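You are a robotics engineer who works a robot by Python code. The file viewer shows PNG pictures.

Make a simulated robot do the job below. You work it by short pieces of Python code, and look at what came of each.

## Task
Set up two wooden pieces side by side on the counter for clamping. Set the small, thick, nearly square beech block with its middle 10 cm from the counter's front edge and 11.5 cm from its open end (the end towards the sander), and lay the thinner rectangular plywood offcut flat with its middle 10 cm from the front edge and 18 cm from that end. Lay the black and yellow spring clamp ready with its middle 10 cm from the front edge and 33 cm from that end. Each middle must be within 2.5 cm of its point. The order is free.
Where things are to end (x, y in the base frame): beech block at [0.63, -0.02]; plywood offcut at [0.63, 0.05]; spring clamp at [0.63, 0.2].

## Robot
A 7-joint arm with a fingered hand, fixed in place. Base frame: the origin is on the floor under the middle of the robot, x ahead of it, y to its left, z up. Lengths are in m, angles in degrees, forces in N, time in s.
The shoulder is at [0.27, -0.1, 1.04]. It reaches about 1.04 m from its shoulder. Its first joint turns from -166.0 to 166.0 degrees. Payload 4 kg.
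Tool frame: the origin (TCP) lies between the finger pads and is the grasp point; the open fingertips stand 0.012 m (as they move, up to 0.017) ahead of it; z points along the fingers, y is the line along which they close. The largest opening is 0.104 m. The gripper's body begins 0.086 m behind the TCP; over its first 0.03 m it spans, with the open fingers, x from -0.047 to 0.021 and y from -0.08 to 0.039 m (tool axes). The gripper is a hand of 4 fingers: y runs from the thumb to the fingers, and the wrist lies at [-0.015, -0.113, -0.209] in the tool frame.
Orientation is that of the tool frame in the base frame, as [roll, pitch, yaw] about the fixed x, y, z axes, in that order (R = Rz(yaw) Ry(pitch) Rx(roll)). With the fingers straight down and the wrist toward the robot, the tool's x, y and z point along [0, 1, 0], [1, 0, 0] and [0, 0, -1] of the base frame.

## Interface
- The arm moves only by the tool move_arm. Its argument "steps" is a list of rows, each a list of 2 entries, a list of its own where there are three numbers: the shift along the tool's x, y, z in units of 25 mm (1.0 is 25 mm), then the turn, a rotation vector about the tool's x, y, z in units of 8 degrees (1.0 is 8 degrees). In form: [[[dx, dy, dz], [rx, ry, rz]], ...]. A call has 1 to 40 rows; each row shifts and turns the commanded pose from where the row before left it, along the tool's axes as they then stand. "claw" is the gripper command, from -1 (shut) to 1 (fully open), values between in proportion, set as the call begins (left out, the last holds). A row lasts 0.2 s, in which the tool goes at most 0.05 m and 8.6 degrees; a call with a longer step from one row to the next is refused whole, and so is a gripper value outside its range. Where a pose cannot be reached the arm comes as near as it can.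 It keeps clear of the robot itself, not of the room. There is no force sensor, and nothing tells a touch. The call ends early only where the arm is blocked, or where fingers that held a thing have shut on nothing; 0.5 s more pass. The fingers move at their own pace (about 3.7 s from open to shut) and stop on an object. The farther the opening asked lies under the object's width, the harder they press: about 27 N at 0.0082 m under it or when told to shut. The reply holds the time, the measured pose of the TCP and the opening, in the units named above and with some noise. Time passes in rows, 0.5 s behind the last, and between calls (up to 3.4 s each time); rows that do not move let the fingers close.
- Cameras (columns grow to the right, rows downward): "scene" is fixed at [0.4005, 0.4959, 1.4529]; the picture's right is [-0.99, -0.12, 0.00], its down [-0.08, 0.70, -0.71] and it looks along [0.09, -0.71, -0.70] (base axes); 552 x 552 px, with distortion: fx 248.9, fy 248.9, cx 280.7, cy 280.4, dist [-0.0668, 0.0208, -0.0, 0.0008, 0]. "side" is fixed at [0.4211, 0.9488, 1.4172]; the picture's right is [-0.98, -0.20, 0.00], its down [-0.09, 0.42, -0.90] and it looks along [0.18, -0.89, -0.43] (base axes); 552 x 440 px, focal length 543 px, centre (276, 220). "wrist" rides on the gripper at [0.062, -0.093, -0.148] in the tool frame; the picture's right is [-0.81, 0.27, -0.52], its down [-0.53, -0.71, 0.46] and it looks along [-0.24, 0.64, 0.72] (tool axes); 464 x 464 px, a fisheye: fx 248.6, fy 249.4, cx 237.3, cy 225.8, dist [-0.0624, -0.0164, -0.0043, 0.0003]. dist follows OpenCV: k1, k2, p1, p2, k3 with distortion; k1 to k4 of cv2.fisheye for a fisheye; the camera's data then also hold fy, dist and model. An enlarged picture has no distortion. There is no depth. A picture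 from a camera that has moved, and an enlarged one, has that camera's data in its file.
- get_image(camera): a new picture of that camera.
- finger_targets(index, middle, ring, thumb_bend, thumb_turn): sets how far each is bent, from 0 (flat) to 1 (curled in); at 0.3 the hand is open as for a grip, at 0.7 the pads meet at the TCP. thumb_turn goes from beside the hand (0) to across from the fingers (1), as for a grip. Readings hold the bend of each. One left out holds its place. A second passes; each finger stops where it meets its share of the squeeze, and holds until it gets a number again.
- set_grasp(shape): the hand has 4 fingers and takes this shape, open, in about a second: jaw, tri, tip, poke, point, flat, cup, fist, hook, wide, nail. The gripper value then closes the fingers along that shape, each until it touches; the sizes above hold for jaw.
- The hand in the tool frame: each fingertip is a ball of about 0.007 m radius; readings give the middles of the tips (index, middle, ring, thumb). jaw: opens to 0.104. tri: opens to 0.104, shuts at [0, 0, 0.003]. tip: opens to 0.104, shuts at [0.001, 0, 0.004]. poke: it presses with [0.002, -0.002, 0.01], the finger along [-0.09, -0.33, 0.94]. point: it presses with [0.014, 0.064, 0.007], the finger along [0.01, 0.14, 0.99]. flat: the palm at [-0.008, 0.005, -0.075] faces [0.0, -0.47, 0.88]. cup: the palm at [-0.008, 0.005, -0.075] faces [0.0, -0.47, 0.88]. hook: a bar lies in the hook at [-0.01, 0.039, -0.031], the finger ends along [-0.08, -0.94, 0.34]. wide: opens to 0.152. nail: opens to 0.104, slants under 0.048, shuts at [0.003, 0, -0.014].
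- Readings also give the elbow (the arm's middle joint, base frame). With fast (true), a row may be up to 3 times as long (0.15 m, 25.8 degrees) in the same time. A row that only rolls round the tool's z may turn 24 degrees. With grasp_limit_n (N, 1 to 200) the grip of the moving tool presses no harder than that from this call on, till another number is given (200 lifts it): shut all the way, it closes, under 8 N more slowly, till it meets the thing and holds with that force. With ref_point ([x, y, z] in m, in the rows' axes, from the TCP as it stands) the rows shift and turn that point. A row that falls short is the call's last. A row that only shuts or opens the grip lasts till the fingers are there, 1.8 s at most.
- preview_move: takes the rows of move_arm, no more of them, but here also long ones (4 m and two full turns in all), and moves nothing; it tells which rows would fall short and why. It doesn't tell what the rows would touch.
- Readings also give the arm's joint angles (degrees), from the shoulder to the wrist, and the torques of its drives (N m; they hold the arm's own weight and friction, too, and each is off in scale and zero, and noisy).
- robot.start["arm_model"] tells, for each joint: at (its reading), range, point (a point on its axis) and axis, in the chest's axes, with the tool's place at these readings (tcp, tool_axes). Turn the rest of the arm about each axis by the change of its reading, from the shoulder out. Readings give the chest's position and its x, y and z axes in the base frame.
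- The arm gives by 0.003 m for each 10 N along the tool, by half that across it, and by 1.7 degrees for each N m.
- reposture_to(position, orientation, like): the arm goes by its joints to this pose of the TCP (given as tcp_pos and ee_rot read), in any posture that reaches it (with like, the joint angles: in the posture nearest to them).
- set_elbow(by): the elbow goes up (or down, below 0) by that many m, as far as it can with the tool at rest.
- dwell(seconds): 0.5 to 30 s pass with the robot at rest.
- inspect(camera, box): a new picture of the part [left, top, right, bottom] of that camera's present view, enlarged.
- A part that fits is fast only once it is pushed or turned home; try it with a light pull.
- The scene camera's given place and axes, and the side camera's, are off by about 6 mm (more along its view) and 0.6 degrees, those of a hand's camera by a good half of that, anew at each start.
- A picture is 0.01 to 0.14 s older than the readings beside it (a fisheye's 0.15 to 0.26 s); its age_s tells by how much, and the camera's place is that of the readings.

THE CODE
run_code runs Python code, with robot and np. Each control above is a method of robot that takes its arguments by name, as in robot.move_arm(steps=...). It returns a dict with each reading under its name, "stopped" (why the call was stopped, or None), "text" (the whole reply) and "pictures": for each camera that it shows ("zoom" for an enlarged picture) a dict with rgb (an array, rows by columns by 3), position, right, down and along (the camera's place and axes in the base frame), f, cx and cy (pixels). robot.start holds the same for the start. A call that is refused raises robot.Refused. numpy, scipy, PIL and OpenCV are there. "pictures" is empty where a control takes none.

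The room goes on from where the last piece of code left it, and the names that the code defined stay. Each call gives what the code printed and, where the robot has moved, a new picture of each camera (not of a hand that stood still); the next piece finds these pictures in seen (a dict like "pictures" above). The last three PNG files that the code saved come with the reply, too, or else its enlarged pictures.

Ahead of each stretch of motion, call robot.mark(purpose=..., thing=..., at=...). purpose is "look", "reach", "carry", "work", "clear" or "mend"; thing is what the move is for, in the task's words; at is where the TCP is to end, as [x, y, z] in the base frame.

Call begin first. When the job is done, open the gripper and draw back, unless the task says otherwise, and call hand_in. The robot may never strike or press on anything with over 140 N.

Request:
begin()

```text
The code runs in /workdir/runs/start0.
time_s: 0.0
tcp_pos: [0.2925, 0.3922, 1.1292]
ee_rot: [-180.0, 0.0, 90.0]
grip_width: 0.1038
shape: jaw
bend: [0.3, 0.3, 0.3, 0.3, 0.97]
fingertips: [[0.0058, 0.0587, 0.0034], [-0.0112, 0.0588, 0.0035], [-0.0277, 0.0584, 0.0004], [0.0002, -0.0591, 0.0017]]
joint angles: [-101.6, 11.6, -0.8, 101.3, -37.0, 78.1, 112.3]
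joint torques: [0.65, -16.3, 0.27, -9.01, -0.82, 0.25, 0.11]
elbow: [0.2433, 0.0214, 1.4455]
chest position: [0.2713, 0.0013, 1.0393]
chest axes: [[1.0, -0.0002, -0.0012], [0.0002, 1.0, -0.0002], [0.0012, 0.0002, 1.0]]
at 0 s; pictures: scene, wrist, side
```

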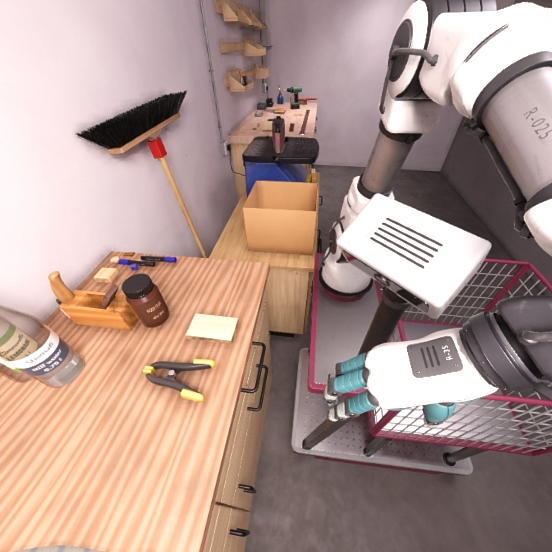

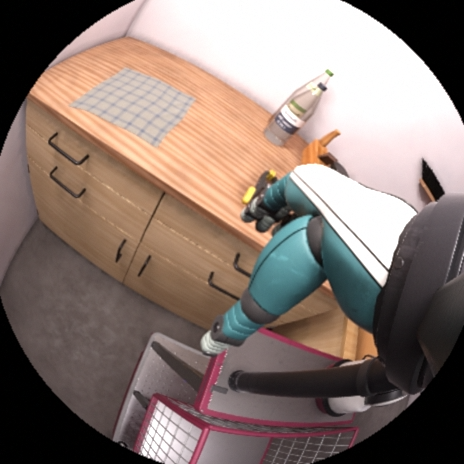

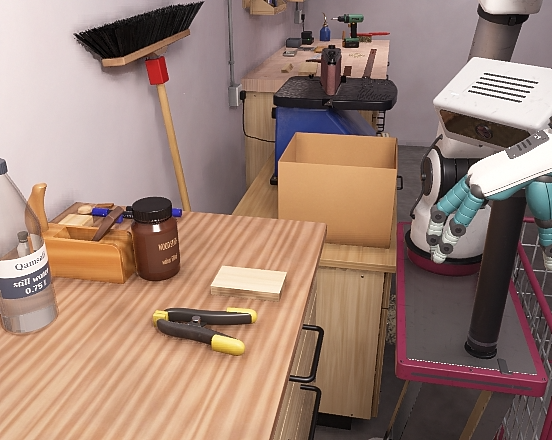

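```python
import pprint
pprint.pprint({k:v for k,v in robot.start.items() if k not in('pictures',)})
for c,p in robot.start['pictures'].items():
    print(c,{k:v for k,v in p.items() if k!='rgb'})
z1=robot.inspect(camera='scene',box=[50,230,190,370])
z2=robot.inspect(camera='side',box=[20,170,200,300])
z3=robot.inspect(camera='side',box=[140,230,320,380])
for z in (z1,z2,z3):
    print(z['text']); print({k:(v if k!='rgb' else v.shape) for k,v in z['pictures']['zoom'].items()})
```

```text
{'arm_model': {'at': [-101.64, 11.56, -0.76, 101.27, -36.99, 78.14, 112.33],
               'axis': [[0.0012, 0.0002, -1.0],
                        [-0.9794, -0.2017, -0.0012],
                        [-0.0416, 0.1961, 0.9797],
                        [-0.982, -0.1889, -0.0039],
                        [-0.1726, 0.9054, -0.388],
                        [-0.7382, -0.3797, -0.5576],
                        [0.6027, 0.0, -0.7979]],
               'point': [[-0.0011, -0.1002, -0.143],
                         [-0.0012, -0.1002, 0.001],
                         [-0.0065, -0.0753, 0.1256],
                         [-0.0263, 0.0214, 0.4084],
                         [-0.0501, 0.1456, 0.3986],
                         [-0.0942, 0.3771, 0.2994],
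                         [-0.052, 0.3771, 0.2435]],
               'range': [[-164.0, 164.0],
                         [-84.0, 118.0],
                         [-147.0, 147.0],
                         [2.0, 147.0],
                         [-164.0, 164.0],
                         [-115.0, 115.0],
                         [-172.0, 172.0]],
               'slides': [False, False, False, False, False, False, False],
               'tcp': [0.0195, 0.3921, 0.0903],
               'tool_axes': [[0.0002, 1.0, 0.0002],
                             [1.0, -0.0002, 0.0012],
                             [0.0012, 0.0002, -1.0]]},
 'bend': [0.3, 0.3, 0.3, 0.3, 0.97],
 'chest axes': [[1.0, -0.0002, -0.0012],
                [0.0002, 1.0, -0.0002],
                [0.0012, 0.0002, 1.0]],
 'chest position': [0.2713, 0.0013, 1.0393],
 'ee_rot': [-180.0, 0.0, 90.0],
 'elbow': [0.2433, 0.0214, 1.4455],
 'fingertips': [[0.0058, 0.0587, 0.0034],
                [-0.0112, 0.0588, 0.0035],
                [-0.0277, 0.0584, 0.0004],
                [0.0002, -0.0591, 0.0017]],
 'grip_width': 0.1038,
 'joint angles': [-101.6, 11.6, -0.8, 101.3, -37.0, 78.1, 112.3],
 'joint torques': [0.65, -16.3, 0.27, -9.01, -0.82, 0.25, 0.11],
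 'shape': 'jaw',
 'stopped': None,
 'tcp_pos': [0.2925, 0.3922, 1.1292],
 'text': 'time_s: 0.0\n'
         'tcp_pos: [0.2925, 0.3922, 1.1292]\n'
         'ee_rot: [-180.0, 0.0, 90.0]\n'
         'grip_width: 0.1038\n'
         'shape: jaw\n'
         'bend: [0.3, 0.3, 0.3, 0.3, 0.97]\n'
         'fingertips: [[0.0058, 0.0587, 0.0034], [-0.0112, 0.0588, 0.0035], '
         '[-0.0277, 0.0584, 0.0004], [0.0002, -0.0591, 0.0017]]\n'
         'joint angles: [-101.6, 11.6, -0.8, 101.3, -37.0, 78.1, 112.3]\n'
         'joint torques: [0.65, -16.3, 0.27, -9.01, -0.82, 0.25, 0.11]\n'
         'elbow: [0.2433, 0.0214, 1.4455]\n'
         'chest position: [0.2713, 0.0013, 1.0393]\n'
         'chest axes: [[1.0, -0.0002, -0.0012], [0.0002, 1.0, -0.0002], '
         '[0.0012, 0.0002, 1.0]]',
 'time_s': 0.0}
scene {'position': array([0.4005, 0.4959, 1.4529]), 'right': array([-0.9928, -0.1194,  0.    ]), 'down': array([-0.0837,  0.696 , -0.7132]), 'along': array([ 0.0852, -0.7081, -0.701 ]), 'f': 248.9, 'cx': 280.7, 'cy': 280.4, 'fy': 248.9, 'dist': array([-0.0668,  0.0208, -0.    ,  0.0008,  0.    ]), 'model': 'radial', 'age_s': 0.025}
wrist {'position': array([0.2005, 0.4543, 1.2759]), 'right': array([ 0.2757, -0.8106,  0.5167]), 'down': array([-0.7132, -0.5329, -0.4554]), 'along': array([ 0.6445, -0.2429, -0.725 ]), 'f': 248.6, 'cx': 237.3, 'cy': 225.8, 'fy': 249.4, 'dist': array([-0.0624, -0.0164, -0.0043,  0.0003]), 'model': 'fisheye', 'age_s': 0.211}
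side {'position': array([0.4211, 0.9488, 1.4172]), 'right': array([-0.9794, -0.2021,  0.    ]), 'down': array([-0.0866,  0.4195, -0.9036]), 'along': array([ 0.1826, -0.885 , -0.4284]), 'f': 543.2, 'cx': 276.0, 'cy': 220.0, 'age_s': 0.029}
3.65 times; it has an f, cx and cy of its own
{'position': array([0.4005, 0.4959, 1.4529]), 'right': array([-0.9928, -0.1194,  0.    ]), 'down': array([-0.0837,  0.696 , -0.7132]), 'along': array([ 0.0852, -0.7081, -0.701 ]), 'f': 907.8, 'cx': 886.1, 'cy': 200.3, 'age_s': 0.025, 'rgb': (552, 552, 3)}
3.07 times; it has an f, cx and cy of its own
{'position': array([0.4211, 0.9488, 1.4172]), 'right': array([-0.9794, -0.2021,  0.    ]), 'down': array([-0.0866,  0.4195, -0.9036]), 'along': array([ 0.1826, -0.885 , -0.4284]), 'f': 1665.9, 'cx': 785.1, 'cy': 174.0, 'age_s': 0.029, 'rgb': (440, 552, 3)}
2.93 times; it has an f, cx and cy of its own
{'position': array([0.4211, 0.9488, 1.4172]), 'right': array([-0.9794, -0.2021,  0.    ]), 'down': array([-0.0866,  0.4195, -0.9036]), 'along': array([ 0.1826, -0.885 , -0.4284]), 'f': 1593.4, 'cx': 410.9, 'cy': -29.3, 'age_s': 0.029, 'rgb': (440, 552, 3)}
at 0 s; pictures: 002_zoom.png, 003_zoom.png, 004_zoom.png
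```

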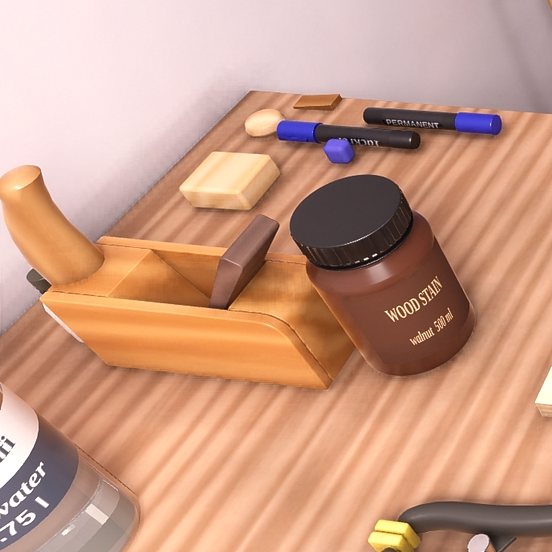

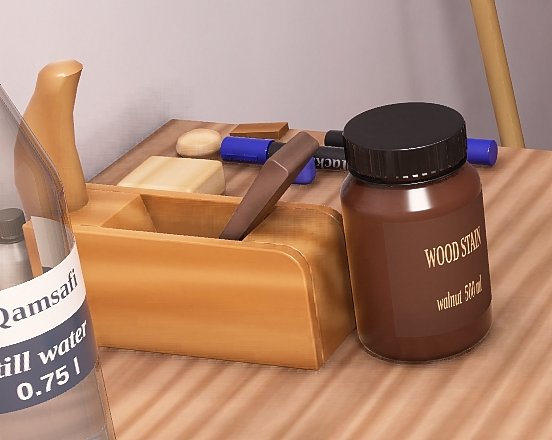

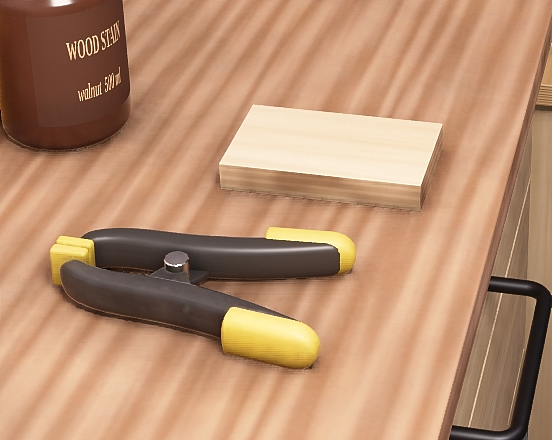

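```python
from PIL import Image
Z={}
def zoom(name,cam,box):
    z=robot.inspect(camera=cam,box=box); Z[name]=z['pictures']['zoom']; print(name,z['text']); return Z[name]
Z['z1']=z1['pictures']['zoom'];Z['z2']=z2['pictures']['zoom'];Z['z3']=z3['pictures']['zoom']
zoom('sb','scene',[80,240,160,320])
zoom('sp','scene',[135,295,255,415])
zoom('db','side',[45,185,135,255]);
```

```text
sb 6.39 times; it has an f, cx and cy of its own
sp 4.39 times; it has an f, cx and cy of its own
db 6.13 times; it has an f, cx and cy of its own
at 0 s; pictures: 005_zoom.png, 006_zoom.png, 007_zoom.png
```

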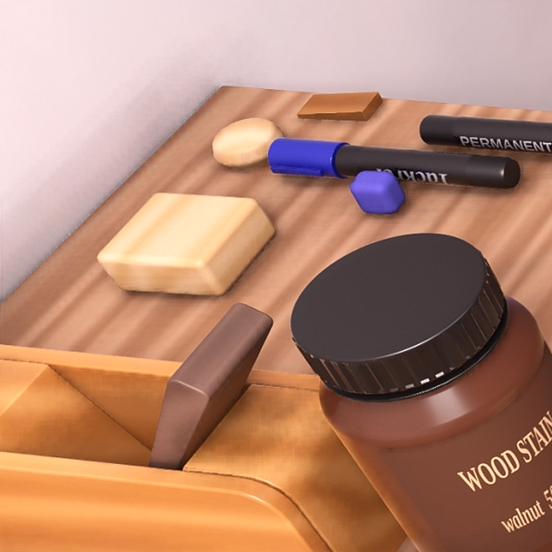

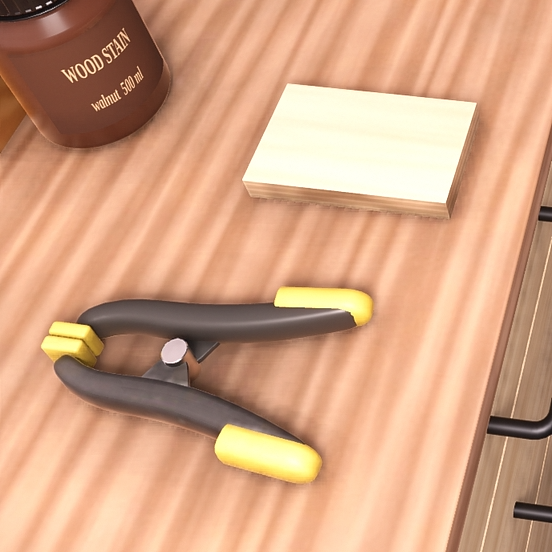

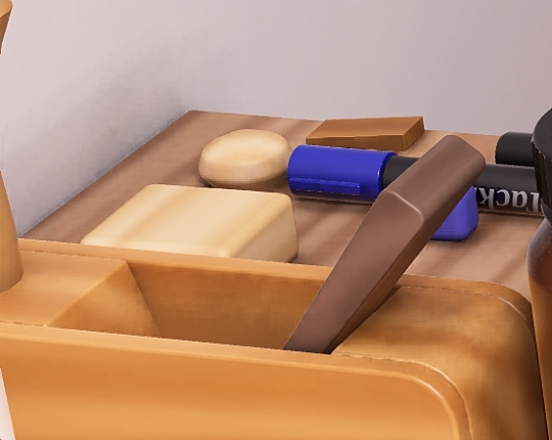

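```python
import cv2
np.set_printoptions(precision=4,suppress=True,linewidth=150)
def ray(p,u,v):
    fx=p['f'];fy=p.get('fy',fx)
    if 'dist' in p and p.get('model'):
        K=np.array([[fx,0,p['cx']],[0,fy,p['cy']],[0,0,1.]])
        pt=np.array([[[u,v]]],float)
        if p['model']=='fisheye': x,y=cv2.fisheye.undistortPoints(pt,K,np.array(p['dist'],float))[0,0]
        else: x,y=cv2.undistortPoints(pt,K,np.array(p['dist'],float))[0,0]
    else: x=(u-p['cx'])/fx;y=(v-p['cy'])/fy
    d=np.array(p['right'])*x+np.array(p['down'])*y+np.array(p['along'])
    return np.array(p['position'],float),d/np.linalg.norm(d)
def proj(p,X):
    X=np.atleast_2d(X)-p['position']
    c=np.stack([X@p['right'],X@p['down'],X@p['along']],1)
    fx=p['f'];fy=p.get('fy',fx)
    K=np.array([[fx,0,p['cx']],[0,fy,p['cy']],[0,0,1.]])
    if p.get('model')=='fisheye': return cv2.fisheye.projectPoints(c[None],np.zeros(3),np.zeros(3),K,np.array(p['dist'],float))[0].reshape(-1,2)
    d=np.array(p['dist'],float) if p.get('model') else np.zeros(5)
    return cv2.projectPoints(c,np.zeros(3),np.zeros(3),K,d)[0].reshape(-1,2)
def tri(*obs):
    A=np.zeros((3,3));b=np.zeros(3);rs=[ray(*o) for o in obs]
    for o,d in rs:
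        M=np.eye(3)-np.outer(d,d);A+=M;b+=M@o
    X=np.linalg.solve(A,b)
    return X,[round(float(np.linalg.norm(np.cross(X-o,d))),4) for o,d in rs]
def onz(p,u,v,z):
    o,d=ray(p,u,v);return o+d*(z-o[2])/d[2]
S=robot.start['pictures']
print('ply top')
for a,b in [((287,83),(253,104)),((477,102),(443,123)),((446,204),(421,186)),((242,181),(218,163))]:
    print(tri((Z['sp'],*a),(Z['z3'],*b)))
print('ply bottom')
for a,b in [((449,219),(420,210)),((250,197),(220,188))]:
    print(tri((Z['sp'],*a),(Z['z3'],*b)))
print('pin',tri((Z['sp'],174,350),(Z['z3'],176,258)))
print('corner back',tri((Z['sb'],221,85),(Z['db'],190,110)))
print('corner front',tri((S['scene'],269.5,263),(S['side'],327,223)))
print('block')
for a,b in [((156,192),(149,184)),((256,198),(290,194))]:
    print(tri((Z['sb'],*a),(Z['db'],*b)))
print('wedge',tri((Z['sb'],378,92),(Z['db'],422,116)))
```

```text
ply top
(array([0.698 , 0.0927, 0.8952]), [0.0046, 0.0046])
(array([0.572 , 0.0959, 0.8987]), [0.0046, 0.0046])
(array([0.5717, 0.17  , 0.8992]), [0.0042, 0.0042])
(array([0.6974, 0.1671, 0.8963]), [0.0048, 0.0048])
ply bottom
(array([0.5724, 0.1696, 0.882 ]), [0.0042, 0.0042])
(array([0.6974, 0.1668, 0.8784]), [0.0046, 0.0046])
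pin (array([0.6874, 0.2737, 0.9035]), [0.0037, 0.0037])
corner back (array([ 1.1726, -0.192 ,  0.8612]), [0.0061, 0.0061])
corner front (array([ 0.5265, -0.1675,  0.8794]), [0.0063, 0.0063])
block
(array([ 1.1126, -0.0673,  0.8895]), [0.0058, 0.0058])
(array([ 1.055 , -0.068 ,  0.8906]), [0.0058, 0.0058])
wedge (array([ 1.0634, -0.1857,  0.8708]), [0.0064, 0.0064])
at 0 s; pictures: none, as the robot has not moved
```

```python
zoom('w1','wrist',[220,120,350,250])
zoom('sf','scene',[305,345,395,435])
zoom('df','side',[400,190,552,311]);
```

```text
w1 3.02 times; it has an f, cx and cy of its own
sf 5.81 times; it has an f, cx and cy of its own
df 3.63 times; it has an f, cx and cy of its own
at 0 s; pictures: 008_zoom.png, 009_zoom.png, 010_zoom.png
```

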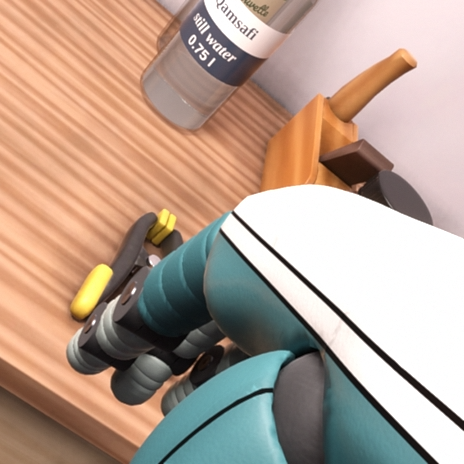

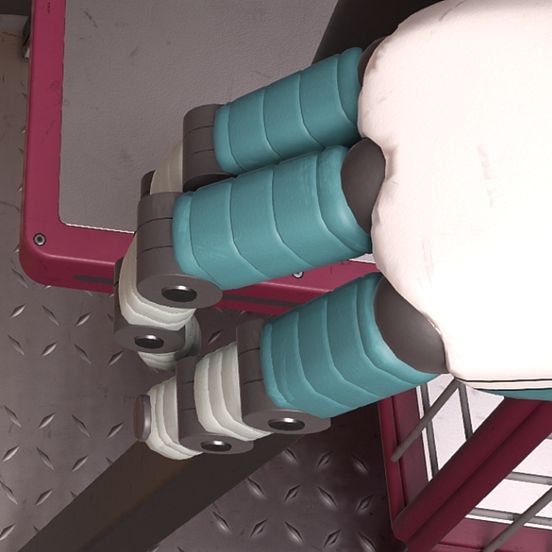

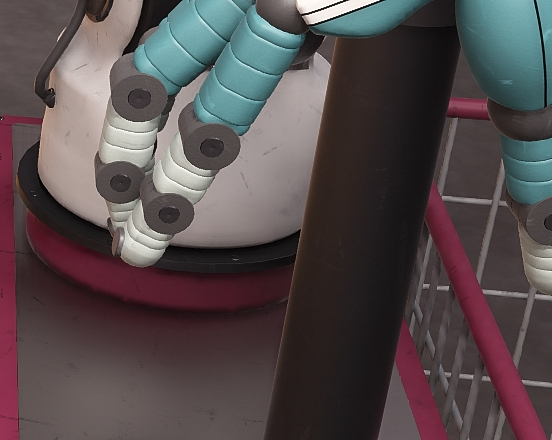

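```python
zoom('sc','scene',[215,170,335,290])
zoom('dc','side',[250,120,420,256])
zoom('sh','scene',[205,320,305,420]);
```

```text
sc 4.52 times; it has an f, cx and cy of its own
dc 3.24 times; it has an f, cx and cy of its own
sh 5.33 times; it has an f, cx and cy of its own
at 0 s; pictures: 011_zoom.png, 012_zoom.png, 013_zoom.png
```

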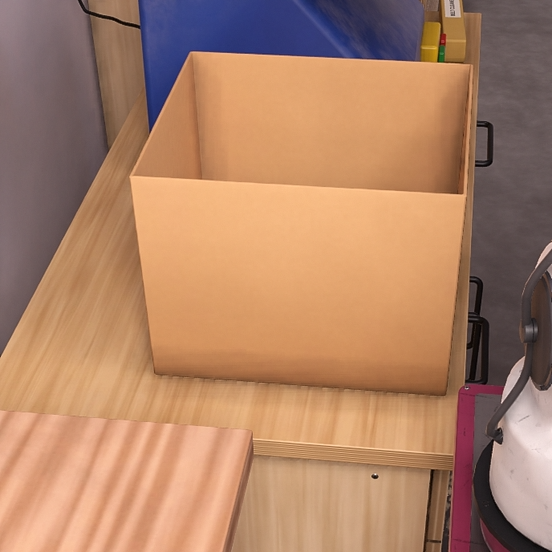

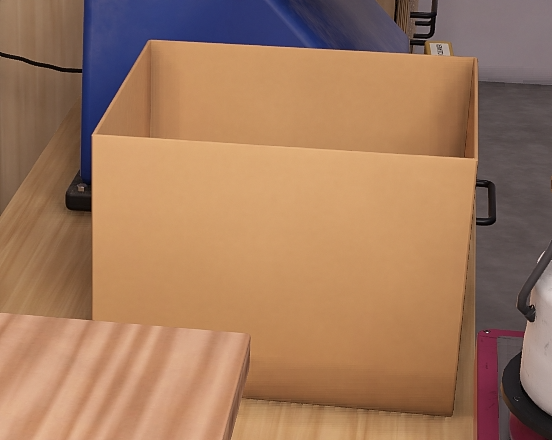

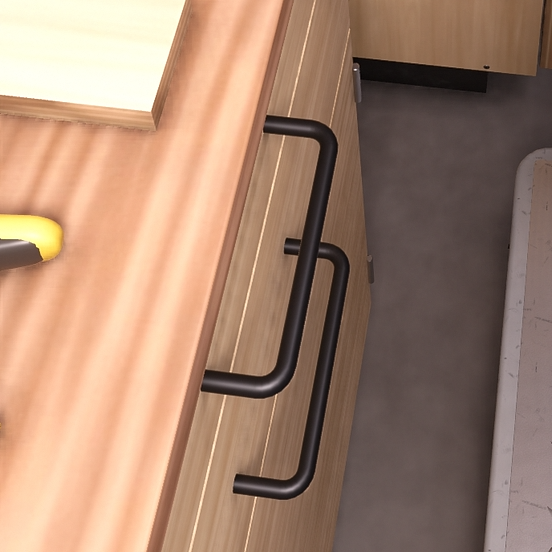

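```python
zoom('dh','side',[220,310,383,440])
zoom('wh','wrist',[150,170,290,310])
zoom('sl','scene',[165,430,287,552]);
```

```text
dh 3.38 times; it has an f, cx and cy of its own
wh 3.03 times; it has an f, cx and cy of its own
sl 4.11 times; it has an f, cx and cy of its own
at 0 s; pictures: 014_zoom.png, 015_zoom.png, 016_zoom.png
```

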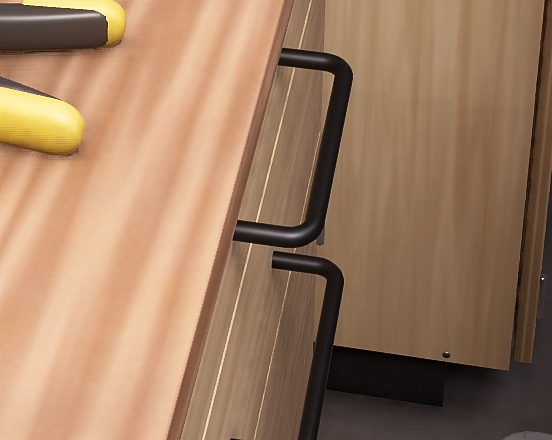

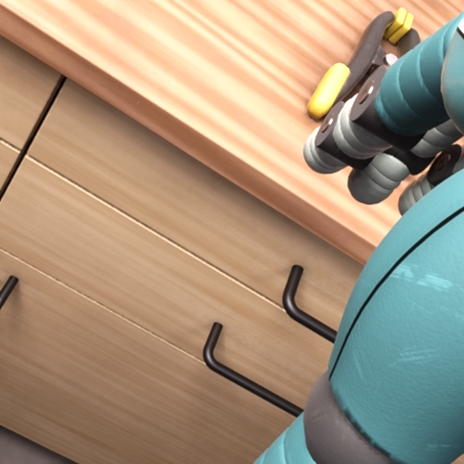

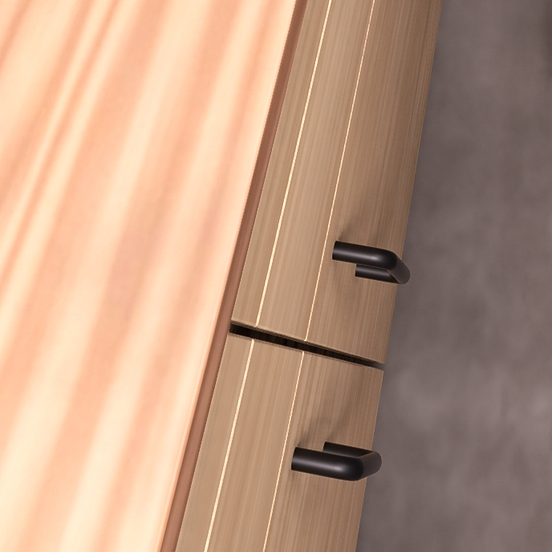

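```python
from scipy.spatial.transform import Rotation as Rot
from scipy.optimize import least_squares
camof={'z1':'scene','sb':'scene','sp':'scene','sf':'scene','sc':'scene','sh':'scene','sl':'scene','z2':'side','z3':'side','db':'side','df':'side','dc':'side','dh':'side','w1':'wrist','wh':'wrist'}
for c in S: Z[c]=S[c];camof[c]=c
def corr(p,e):
    # e: shift (cam axes) , rotvec (cam axes)
    M=np.stack([p['right'],p['down'],p['along']],1)
    M2=M@Rot.from_rotvec(e[3:]).as_matrix()
    q=dict(p);q['position']=p['position']+M@e[:3];q['right'],q['down'],q['along']=M2.T
    return q
P={
'p0':[('sp',287,83),('z3',253,104)],'p1':[('sp',477,102),('z3',443,123)],'p2':[('sp',446,204),('z3',421,186)],'p3':[('sp',242,181),('z3',218,163)],
'p2b':[('sp',449,219),('z3',420,210)],'p3b':[('sp',250,197),('z3',220,188)],
'pin':[('sp',174,350),('z3',176,258),('w1',154,260)],
'cb':[('sb',221,85),('db',190,110)],'cf':[('sc',252,430),('dc',250,334)],
'b0':[('sc',131,176),('dc',92,135)],'b1':[('sc',192,52),('dc',149,40)],'b2':[('sc',472,64),('dc',478,57)],'b3':[('sc',466,195),('dc',477,159)],'b3b':[('sc',447,395),('dc',453,416)],
'h0':[('sh',235,484),('wh',218,325)],'h1':[('sh',285,246),('dh',273,260)],
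'j0':[('sf',287,423),('df',212,147),('w1',129,297)],'j1':[('sf',215,445),('df',168,214),('w1',91,326)],'j2':[('sf',180,293),('df',139,98)],'j3':[('sf',149,342),('df',120,183)],
'scr':[('sh',486,67),('dh',446,355)],
'horn':[('z1',21,177),('z2',62,67),('w1',408,58)],
'wedge':[('sb',378,92),('db',422,116)],
'k0':[('sb',156,192),('db',149,184)],'k1':[('sb',256,198),('db',290,194)],
}
edge=[('sh',283,0),('sh',147,552),('sl',297,0),('sl',160,552),('dh',284,0),('dh',167,440)]
known=[('df',143,245,np.array([0.2925+0.0587,0.3922+0.0058,1.1292-0.0034]),5)]
cams=['scene','side','wrist']
def solve(usey=True):
    names=list(P)
    X0=np.array([tri(*[(Z[n],u,v) for n,u,v in P[k]])[0] for k in names])
    def unpack(x): return {c:x[6*i:6*i+6] for i,c in enumerate(cams)},x[18:21],dict(zip(names,x[21:].reshape(-1,3)))
    def res(x):
        E,(h,xf,ye),X=unpack(x);r=[]
        C={n:corr(Z[n],E[camof[n]]) for n in camof}
        for c in cams:
            s=0.55 if c=='wrist' else 1
            r+=list(E[c][:3]/(s*np.array([.004,.004,.007])))+list(E[c][3:]/(s*np.radians(.45)))
        for k in names:
            for n,u,v in P[k]: r+=list((proj(C[n],X[k])[0]-[u,v])/(2.5 if k in('horn','k0','k1') or camof[n]=='wrist' else 1.2))
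        for n,u,v,Xk,s in known: r+=list((proj(C[n],Xk)[0]-[u,v])/s)
        for n,u,v in edge: r.append((onz(C[n],u,v,h)[0]-xf)/.0015)
        for k in('p2b','p3b','cb','cf'): r.append((X[k][2]-h)/.001)
        for k in('p1','p2','p3'): r.append((X[k][2]-X['p0'][2])/.0005)
        for k in('b1','b2','b3'): r.append((X[k][2]-X['b0'][2])/.001)
        r+=list((X['b3'][:2]-X['b3b'][:2])/.001)
        r+=[(X['cf'][0]-xf)/.001,(X['cf'][1]-ye)/.001,(X['cb'][1]-ye)/.002,(xf-.53)/.003]
        if usey: r.append((ye+.1325)/.002)
        return np.array(r)
    s=least_squares(res,np.r_[np.zeros(18),.89,.53,-.13,X0.ravel()],x_scale=0.001,loss='soft_l1')
    return unpack(s.x),s
for uy in(False,True):
    (E,(H,XF,YE),X),s=solve(uy)
    print('cost',s.cost,'h,xf,ye',H,XF,YE, np.abs(s.fun).max())
    for c in cams: print(c,E[c][:3],np.degrees(E[c][3:]))
for k in X: print(k,X[k])
```

```text
cost 7.39401358140128 h,xf,ye 0.8984240604860534 0.5279007601931235 -0.1388416877470222 1.6672810321093794
scene [-0.0015  0.0004 -0.006 ] [-0.1095 -0.7503 -0.0761]
side [-0.0015 -0.0025  0.003 ] [0.0606 0.1564 0.2649]
wrist [ 0.0004  0.0005 -0.0011] [-0.159   0.3476  0.1776]
cost 7.66961218742618 h,xf,ye 0.9005183766538583 0.5270592508936194 -0.13285003276119609 1.7319539673756514
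scene [-0.0013  0.0012 -0.0052] [-0.197  -0.7794 -0.0846]
side [-0.0005 -0.0029  0.0054] [0.0091 0.135  0.2748]
wrist [ 0.0002 -0.0002 -0.0011] [-0.1132  0.2773  0.1834]
p0 [0.6918 0.118  0.9176]
p1 [0.5714 0.1176 0.9176]
p2 [0.571  0.1888 0.9176]
p3 [0.6916 0.1885 0.9176]
p2b [0.5719 0.1882 0.9006]
p3b [0.6916 0.1886 0.9006]
pin [0.6818 0.2913 0.9245]
cb [ 1.1311 -0.133   0.9006]
cf [ 0.5275 -0.1329  0.9004]
b0 [ 0.7073 -0.4889  0.9084]
b1 [ 0.7066 -0.7866  0.9084]
b2 [ 0.3778 -0.7888  0.9084]
b3 [ 0.3774 -0.4898  0.9084]
b3b [ 0.3768 -0.4897  0.6631]
h0 [0.5405 0.2656 0.6665]
h1 [0.5416 0.1235 0.6618]
j0 [0.3373 0.406  1.1634]
j1 [0.3465 0.4041 1.1396]
j2 [0.3571 0.3871 1.1687]
j3 [0.3592 0.3864 1.1396]
scr [ 0.448  -0.405   0.0863]
horn [1.004  0.1563 1.0659]
wedge [ 1.0309 -0.1306  0.9072]
k0 [ 1.0781 -0.0204  0.9243]
k1 [ 1.0249 -0.0226  0.924 ]
at 0 s; pictures: none, as the robot has not moved
```

```python
C={n:corr(Z[n],E[camof[n]]) for n in camof}
H=0.90
print('block top',[onz(C['sb'],u,v,0.924) for u,v in[(155,191),(258,197),(207,266),(95,260)]])
print('block bot',[onz(C['sb'],u,v,0.90) for u,v in[(277,231),(222,297),(120,291)]])
print('knob',tri((C['sb'],247,141),(C['db'],246,158)))
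print('die',onz(C['sb'],377,192,0.909))
print('marker',onz(C['sb'],270,156,0.909),onz(C['sb'],519,173,0.909))
print('jar top',tri((C['z1'],344,211),(C['z2'],405,126)), onz(C['z1'],290,225,1.01),onz(C['z1'],400,195,1.01))
print('plane wedge',tri((C['sb'],238,303),(C['db'],452,135)),tri((C['sb'],168,379),(C['db'],385,190)))
print('plane bottom',onz(C['z1'],328,390,.9),onz(C['z1'],110,365,.9))
print('plane top',tri((C['z1'],41,297),(C['w1'],319,95)), tri((C['sb'],48,364),(C['db'],126,260)))
print('plane top far edge',[onz(C['sb'],u,v,0.965) for u,v in[(0,343),(315,374)]])
print('bottle',tri((C['scene'],62,368),(C['w1'],180,95)), 'cap', onz(C['side'],0,160,1.17))
print('clamp')
for nm,u,v,z in[('jaw tip',48,336,.92),('jaw end',86,340,.92),('h1 tip',374,305,.91),('h1 ystart',275,296,.915),('h2 tip',322,467,.91),('h2 ystart',219,440,.915)]: print(nm,onz(C['sp'],u,v,z))
print(tri((C['sp'],374,305),(C['z3'],356,252)),tri((C['sp'],322,467),(C['z3'],320,347),(C['w1'],75,318)))
print(tri((C['sp'],52,322),(C['z3'],58,236)),tri((C['sp'],226,424),(C['z3'],230,307)))
def ortho(p,x0,x1,y0,y1,z,s=3000):
    xs=np.arange(x1,x0,-1/s);ys=np.arange(y1,y0,-1/s)
    G=np.array([[x,y,z] for x in xs for y in ys]);uv=proj(p,G).reshape(len(xs),len(ys),2).astype(np.float32)
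    im=cv2.remap(np.ascontiguousarray(p['rgb']),uv[...,0],uv[...,1],cv2.INTER_LINEAR)
    for x in np.arange(np.ceil(x0*50)/50,x1,.02):
        r=int((x1-x)*s);cv2.line(im,(0,r),(im.shape[1],r),(0,120,255),1);cv2.putText(im,'%.2f'%x,(0,r),0,.4,(0,0,255))
    for y in np.arange(np.ceil(y0*50)/50,y1,.02):
        c=int((y1-y)*s);cv2.line(im,(c,0),(c,im.shape[0]),(0,120,255),1);cv2.putText(im,'%.2f'%y,(c,12),0,.4,(0,0,255))
    return im
Image.fromarray(np.hstack([ortho(C['sp'],.56,.77,.22,.37,.918),ortho(C['z3'],.56,.77,.22,.37,.918)])).save('o1.png')
Image.fromarray(ortho(C['z1'],.78,1.15,-.15,.22,.924,2000)).save('o2.png')
zoom('dk','side',[145,285,265,381]); Image.fromarray(Z['dk']['rgb']).save('o3.png')
```

```text
block top [array([ 1.0794, -0.0213,  0.924 ]), array([ 1.0242, -0.0234,  0.924 ]), array([1.0183, 0.0262, 0.924 ]), array([1.0754, 0.029 , 0.924 ])]
block bot [array([ 1.0264, -0.0237,  0.9   ]), array([1.0248, 0.0243, 0.9   ]), array([1.0782, 0.0267, 0.9   ])]
knob (array([ 1.0773, -0.0813,  0.9075]), [0.0001, 0.0001])
die [ 0.9821 -0.0494  0.909 ]
marker [ 1.0555 -0.0696  0.909 ] [ 0.9157 -0.0726  0.909 ]
jar top (array([0.8083, 0.1352, 1.0376]), [0.0006, 0.0006]) [0.8656 0.1279 1.01  ] [0.8054 0.0909 1.01  ]
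plane wedge (array([0.8704, 0.1381, 1.03  ]), [0.0003, 0.0003]) (array([0.8713, 0.1772, 1.0303]), [0.0004, 0.0004])
plane bottom [0.8542 0.1867 0.9   ] [1.028  0.1866 0.9   ]
plane top (array([1.0326, 0.1838, 0.9746]), [0.0004, 0.0004]) (array([0.9845, 0.1355, 0.9778]), [0.0, 0.0])
plane top far edge [array([1.0291, 0.1172, 0.965 ]), array([0.8848, 0.1172, 0.965 ])]
bottle (array([0.9605, 0.3141, 0.9103]), [0.0008, 0.0008]) cap [0.9436 0.3131 1.17  ]
clamp
jaw tip [0.7517 0.2905 0.92  ]
jaw end [0.7313 0.2901 0.92  ]
h1 tip [0.5948 0.2486 0.91  ]
h1 ystart [0.6468 0.2526 0.915 ]
h2 tip [0.5934 0.3311 0.91  ]
h2 ystart [0.6453 0.3271 0.915 ]
(array([0.5949, 0.2487, 0.9104]), [0.0002, 0.0002]) (array([0.5935, 0.3309, 0.9086]), [0.0003, 0.002, 0.0023])
(array([0.7501, 0.2853, 0.9251]), [0.0002, 0.0002]) (array([0.6428, 0.3213, 0.9208]), [0.0003, 0.0003])
dk 4.58 times; it has an f, cx and cy of its own
at 0 s; pictures: o1.png, o2.png, o3.png
```

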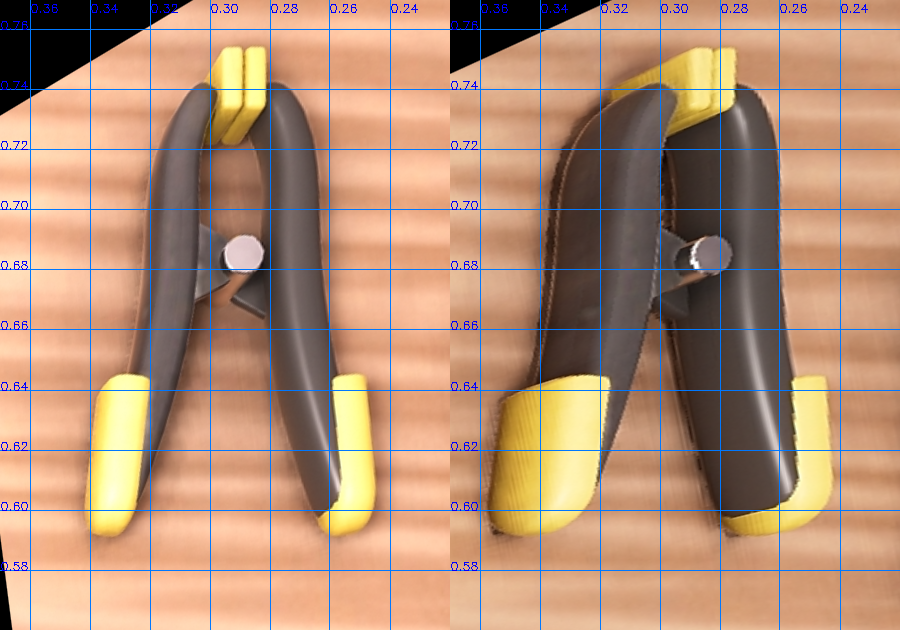

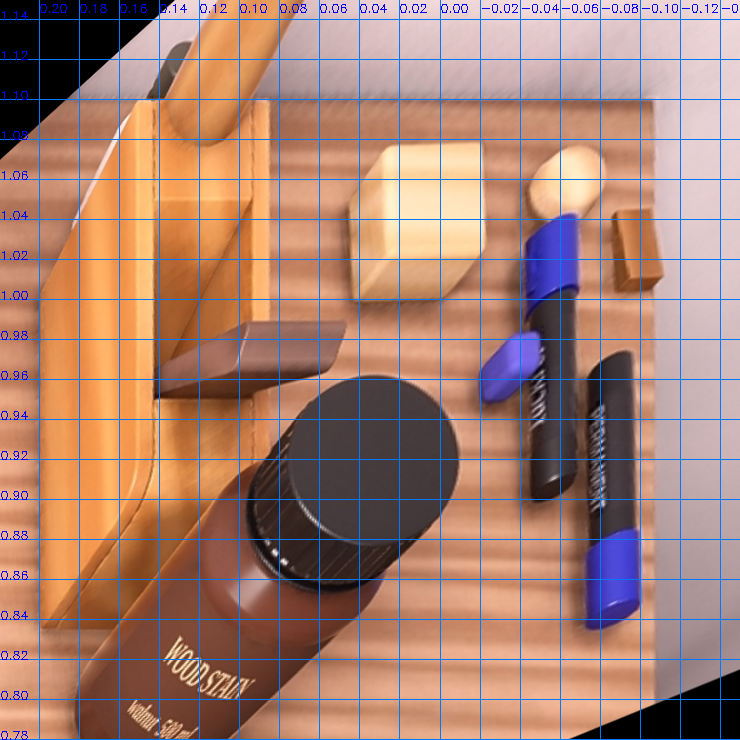

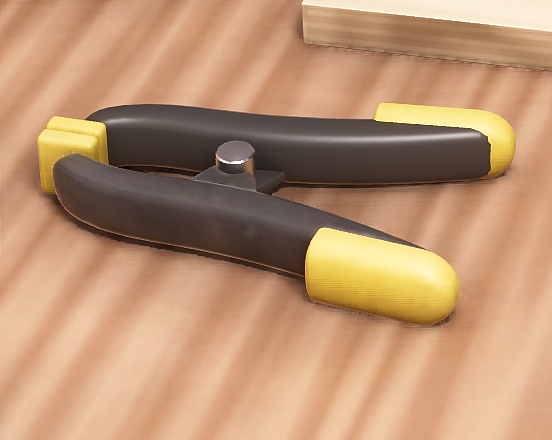

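```python
print('head',tri((C['scene'],337,243),(C['side'],433,99)),tri((C['scene'],378,194),(C['side'],475,57)))
print('broom',tri((C['scene'],110,152),(C['side'],101,62)),tri((C['scene'],180,115),(C['side'],190,33)))
from scipy.interpolate import CubicSpline, PchipInterpolator
from scipy.spatial.transform import Slerp
def Rdown(yaw,tilt=0):
    # yaw as in ee_rot ; tilt about tool x
    return Rot.from_euler('xyz',[180,0,yaw],degrees=True)*Rot.from_euler('x',tilt,degrees=True)
cmd=[np.array(robot.start['tcp_pos']),Rdown(90)]
def bez(pts,n=400):
    # smooth B-spline through the ends, rounded at the via points
    from scipy.interpolate import BSpline
    pts=np.array(pts,float);m=len(pts);k=min(2,m-1)
    t=np.r_[np.zeros(k),np.linspace(0,1,m-k+1),np.ones(k)]
    return BSpline(t,pts,k)(np.linspace(0,1,n))
def plan(pts,R1=None,start=None,v=0.035,w=7.5,rspan=(0,1),ramp=3,nmin=2):
    p0,R0=start or cmd
    R1=R0 if R1 is None else R1
    c=bez([p0]+list(pts));s=np.r_[0,np.cumsum(np.linalg.norm(np.diff(c,axis=0),axis=1))];L=s[-1]
    rv=(R0.inv()*R1).as_rotvec()
    for n in range(nmin,41):
        i=np.arange(n)+.5;vel=np.minimum(1,np.minimum(i/ramp,(n-i)/ramp));u=np.cumsum(vel)/vel.sum()
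        a=np.clip((u-rspan[0])/(rspan[1]-rspan[0]),0,1);a=.5*a+.5*(3*a*a-2*a**3)
        if np.diff(np.r_[0,u]).max()*L<=v and np.diff(np.r_[0,a]).max()*np.degrees(np.linalg.norm(rv))<=w: break
    return [(np.array([np.interp(ui*L,s,c[:,j]) for j in range(3)]),R0*Rot.from_rotvec(rv*ai)) for ui,ai in zip(u,a)]
def rows(poses,start=None):
    p,R=start or cmd;out=[]
    for q,Q in poses:
        out.append([[round(float(x),5) for x in R.inv().apply(q-p)/.025],[round(float(x),5) for x in np.degrees((R.inv()*Q).as_rotvec())/8]]);p,R=q,Q
    return out
def go(poses,**kw):
    r=robot.move_arm(steps=rows(poses),**kw)
    cmd[0],cmd[1]=poses[-1]
    print('stopped',r['stopped'],'cmd',cmd[0],cmd[1].as_euler('xyz',degrees=True));print(r['text'])
    return r
keys=[([.63,.153,.97],180),([.63,.153,.919],180),([.63,.055,.919],180),([.672,.29,.97],180),([.672,.29,.92],180),([.63,.2,.92],180),([.63,.15,1.05],180),([.8,0,1.08],120),([1.05,0,1.0],90),([1.05,0,.92],90),([1.0,0,1.0],90),([.63,-.02,.98],90),([.63,-.02,.92],90)]
print(robot.preview_move(steps=rows([(np.array(p),Rdown(y)) for p,y in keys]))['text'])
AM=robot.start['arm_model'];CH=np.array(robot.start['chest position'])
def fk(q):
    R=np.eye(3);t=np.zeros(3);pts=[]
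    for i in range(7):
        p=np.array(AM['point'][i]);pts.append(R@p+t+CH)
        Ri=Rot.from_rotvec(np.array(AM['axis'][i])*np.radians(q[i]-AM['at'][i])).as_matrix()
        t=t+R@(p-Ri@p);R=R@Ri
    return R@np.array(AM['tcp'])+t+CH,R@np.array(AM['tool_axes']).T,np.array(pts)
def ik(p,R,q0):
    rg=np.array(AM['range'])
    def f(q):
        a,b,_=fk(q);return np.r_[(a-p)*1000,np.degrees((Rot.from_matrix(b)*R.inv()).as_rotvec())*3,(q-q0)*.02]
    s=least_squares(f,np.clip(q0,rg[:,0]+.01,rg[:,1]-.01),bounds=(rg[:,0],rg[:,1]));return s.x,np.abs(s.fun[:6]).max()
q=np.array(AM['at']);st=list(cmd)
for p,y in keys:
    for pp,RR in plan([p],Rdown(y),st,v=.08,w=20): q,e=ik(pp,RR,q)
    st=[np.array(p),Rdown(y)];print(p,y,q.round(0),round(e,2),fk(q)[2][3],fk(q)[2][5])
```

```text
head (array([0.3641, 0.2257, 1.2598]), [0.0001, 0.0001]) (array([0.3128, 0.1671, 1.3041]), [0.0003, 0.0003])
broom (array([ 1.1235, -0.3319,  1.1928]), [0.0031, 0.0031]) (array([ 1.0499, -0.7784,  1.2172]), [0.0008, 0.0008])
would fall short: row 1, 2, 3, 4, 5, 6, 7, 8, 9, 10, 11, 12, 13 (row 1: the arm would meet the robot's body; short by 0.413 m and 84.0 degrees; no clear posture reaches the last pose from here; it does with the tool turned by [0.0, 15.0, 0.0] degrees about the base axes)
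fingertips at the last pose, as now bent (base frame): [[0.686, -0.014, 0.917], [0.687, -0.031, 0.916], [0.687, -0.048, 0.92], [0.569, -0.02, 0.918]]
[0.63, 0.153, 0.97] 180 [-136.  -57.  -87.  128.  -52.   36.  -15.] 0.0 [ 0.5527 -0.3145  1.2749] [0.645  0.0395 1.1792]
[0.63, 0.153, 0.919] 180 [-139.  -57.  -95.  131.  -58.   29.  -13.] 0.0 [ 0.5668 -0.3033  1.2673] [0.645  0.0395 1.1282]
[0.63, 0.055, 0.919] 180 [-123.  -64.  -89.  134.  -55.   38.  -25.] 0.0 [ 0.5094 -0.3972  1.2278] [ 0.645  -0.0585  1.1282]
[0.672, 0.29, 0.97] 180 [-160.  -56.  -97.  111.  -54.   36.   -9.] 0.0 [ 0.6174 -0.1835  1.2718] [0.687  0.1765 1.1792]
[0.672, 0.29, 0.92] 180 [-162.  -58. -103.  113.  -59.   30.   -7.] 0.0 [ 0.628  -0.1739  1.2586] [0.687  0.1765 1.1292]
[0.63, 0.2, 0.92] 180 [-147.  -55.  -98.  128.  -59.   27.   -8.] 0.0 [ 0.5854 -0.2551  1.2802] [0.645  0.0865 1.1292]
[0.63, 0.15, 1.05] 180 [-133.  -56.  -76.  123.  -45.   47.  -16.] 0.0 [ 0.5368 -0.325   1.2834] [0.645  0.0365 1.2592]
[0.8, 0, 1.08] 120 [-119.  -34.  -92.  114.  -48.   33.   18.] 0.0 [ 0.4179 -0.2877  1.3923] [ 0.7092 -0.0697  1.2892]
[1.05, 0, 1.0] 90 [-161.  -51. -129.   73.  -66.   44.   46.] 0.0 [ 0.6075 -0.1853  1.2853] [ 0.9365 -0.015   1.2092]
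[1.05, 0, 0.92] 90 [-162.  -55. -134.   77.  -73.   37.   54.] 0.0 [ 0.6244 -0.183   1.2611] [ 0.9366 -0.015   1.1292]
[1.0, 0, 1.0] 90 [-157.  -45. -129.   85.  -68.   40.   53.] 0.0 [ 0.5737 -0.1944  1.3232] [ 0.8865 -0.015   1.2092]
[0.63, -0.02, 0.98] 90 [-160.    6. -147.  147.  -50.    6.   62.] 5.75 [ 0.2661 -0.0744  1.4655] [ 0.5272 -0.0322  1.1952]
[0.63, -0.02, 0.92] 90 [-163.   -6. -147.  147. -101.   13.  113.] 17.46 [ 0.3529 -0.1016  1.4581] [ 0.5501 -0.0261  1.1444]
at 0 s; pictures: scene, wrist, side
```

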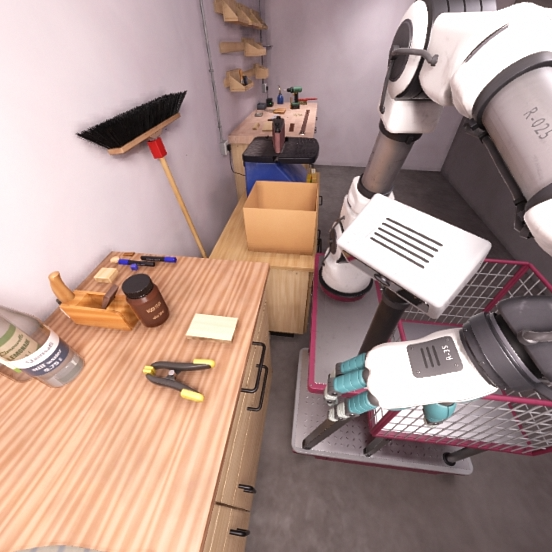

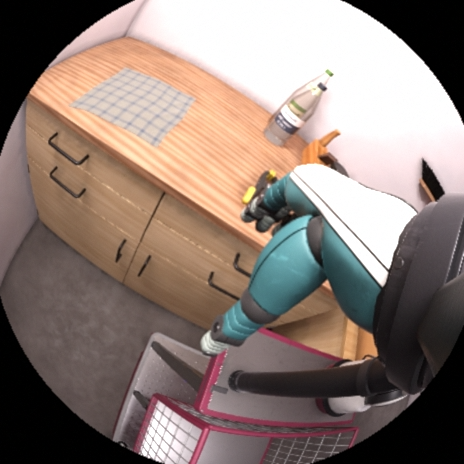

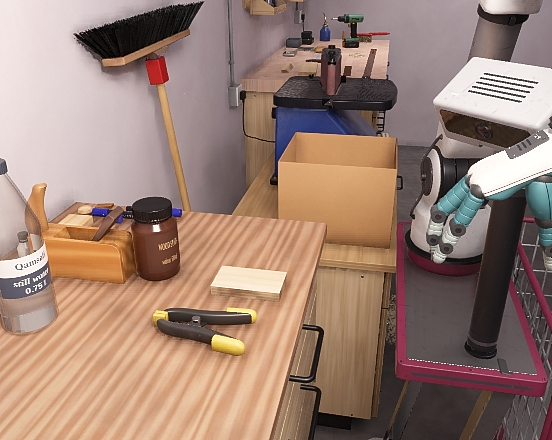

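```python
def pv(keys):
    t=robot.preview_move(steps=rows([(np.array(p),Rdown(y) if np.isscalar(y) else y) for p,y in keys]))['text'];print(t);print()
for y0 in (180,0):
    ym=(90+y0)/2
    base=[([.56,.39,1.08],90+(y0-90)*.3),([.63,.28,1.02],90+(y0-90)*.7),([.63,.153,.97],y0),([.63,.153,.919],y0),([.63,.055,.919],y0),([.63,.055,.96],y0),([.672,.29,.97],y0),([.672,.29,.92],y0),([.63,.2,.92],y0),([.63,.2,.98],y0)]
    print('yaw',y0);pv(base)
    pick=[([.72,0,1.04],ym),([1.05,0,1.0],90),([1.05,0,.92],90),([1.04,0,1.0],90)]
    pv(base+pick)
    pv(base+pick+[([.85,-.03,1.02],170),([.63,-.02,.98],270),([.63,-.02,.92],270)])
    pv(base+pick+[([.75,-.02,1.0],90),([.70,-.02,.93],90),([.66,-.02,.92],90),([.645,-.02,.92],90),([.63,-.02,.92],90)])
```

```text
yaw 180
every row is in reach
fingertips at the last pose, as now bent (base frame): [[0.622, 0.258, 0.977], [0.639, 0.259, 0.976], [0.656, 0.259, 0.98], [0.628, 0.141, 0.978]]

every row is in reach
fingertips at the last pose, as now bent (base frame): [[1.096, 0.006, 0.997], [1.097, -0.011, 0.996], [1.097, -0.028, 1.0], [0.979, 0.0, 0.998]]

every row is in reach
fingertips at the last pose, as now bent (base frame): [[0.57, -0.026, 0.917], [0.569, -0.009, 0.916], [0.569, 0.008, 0.92], [0.687, -0.02, 0.918]]

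would fall short: row 17, 18, 19 (row 17: joint 4 at its end (1 is at the shoulder); short by 0.012 m and 0.0 degrees; no clear posture reaches the last pose from here; it does with the tool turned by [0.0, 15.0, 0.0] degrees about the base axes)
fingertips at the last pose, as now bent (base frame): [[0.686, -0.014, 0.917], [0.687, -0.031, 0.916], [0.687, -0.048, 0.92], [0.569, -0.02, 0.918]]

yaw 0
every row is in reach
fingertips at the last pose, as now bent (base frame): [[0.634, 0.142, 0.977], [0.617, 0.141, 0.976], [0.6, 0.141, 0.98], [0.628, 0.259, 0.978]]

every row is in reach
fingertips at the last pose, as now bent (base frame): [[1.096, 0.006, 0.997], [1.097, -0.011, 0.996], [1.097, -0.028, 1.0], [0.979, 0.0, 0.998]]

every row is in reach
fingertips at the last pose, as now bent (base frame): [[0.57, -0.026, 0.917], [0.569, -0.009, 0.916], [0.569, 0.008, 0.92], [0.687, -0.02, 0.918]]

would fall short: row 17, 18, 19 (row 17: joint 4 at its end (1 is at the shoulder); short by 0.012 m and 0.0 degrees; no clear posture reaches the last pose from here; it does with the tool turned by [0.0, 15.0, 0.0] degrees about the base axes)
fingertips at the last pose, as now bent (base frame): [[0.686, -0.014, 0.917], [0.687, -0.031, 0.916], [0.687, -0.048, 0.92], [0.569, -0.02, 0.918]]
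at 0 s; pictures: scene, wrist, side
```

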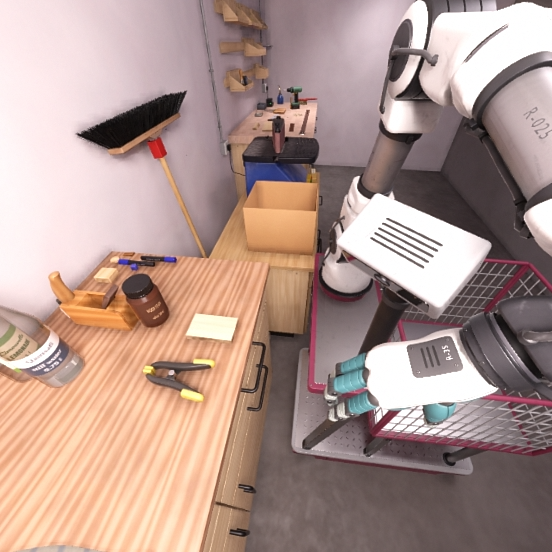

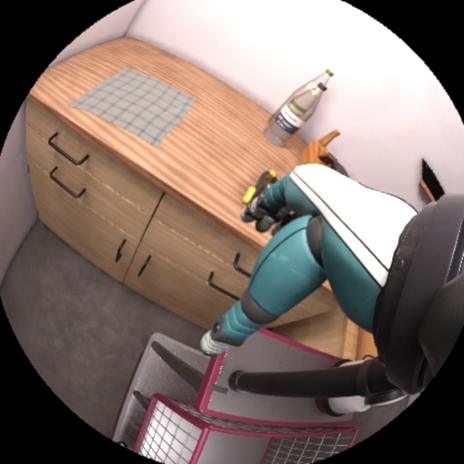

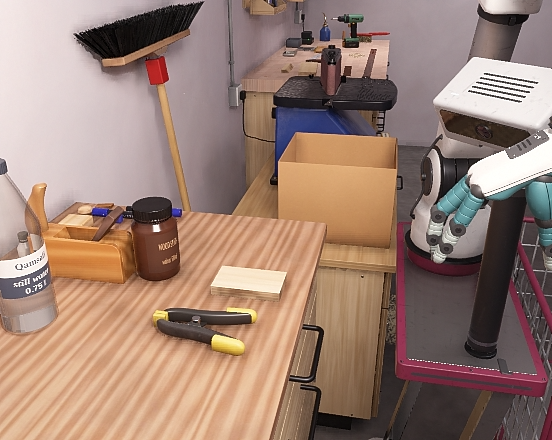

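```python
claw=lambda w:float(2*w/0.104-1)
ps=plan([[.60,.41,1.09],[.628,.153,1.03],[.628,.153,.955]],Rdown(180),v=.042,w=8,rspan=(.12,.95))
print(len(ps));t=robot.preview_move(steps=rows(ps))['text'];print(t)
if t.startswith('every row'):
    robot.mark(purpose='reach',thing='plywood offcut',at=[.628,.153,.918])
    r=go(ps,claw=claw(.094))
    zoom('a','scene',[150,255,270,375]);zoom('b','side',[170,190,333,320])
```

```text
20
every row is in reach
fingertips at the last pose, as now bent (base frame): [[0.62, 0.211, 0.952], [0.637, 0.212, 0.951], [0.654, 0.212, 0.955], [0.626, 0.094, 0.953]]
stopped None cmd [0.628 0.153 0.955] [180.   0. 180.]
time_s: 5.2
tcp_pos: [0.625, 0.1528, 0.9549]
ee_rot: [-180.0, 0.0, 179.8]
grip_width: 0.0948
shape: jaw
bend: [0.33, 0.34, 0.34, 0.33, 0.98]
fingertips: [[0.0065, 0.0539, 0.0047], [-0.0111, 0.0536, 0.0038], [-0.0283, 0.0539, -0.0004], [0.0005, -0.0552, 0.0034]]
joint angles: [-14.4, 13.5, 7.3, 129.9, 60.1, 38.1, -118.1]
joint torques: [0.2, -14.42, 0.71, -6.9, 0.53, 0.29, 0.06]
elbow: [0.4008, -0.0615, 1.4404]
joints allow a turn about the tool's z of: [40.0, -180.0]
chest position: [0.2722, -0.0005, 1.0394]
chest axes: [[1.0, 0.0, -0.0016], [0.0, 1.0, 0.0004], [0.0016, -0.0004, 1.0]]
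a 4.46 times; it has an f, cx and cy of its own
b 3.38 times; it has an f, cx and cy of its own
at 5 s; pictures: scene, wrist, side, 031_zoom.png, 032_zoom.png
```

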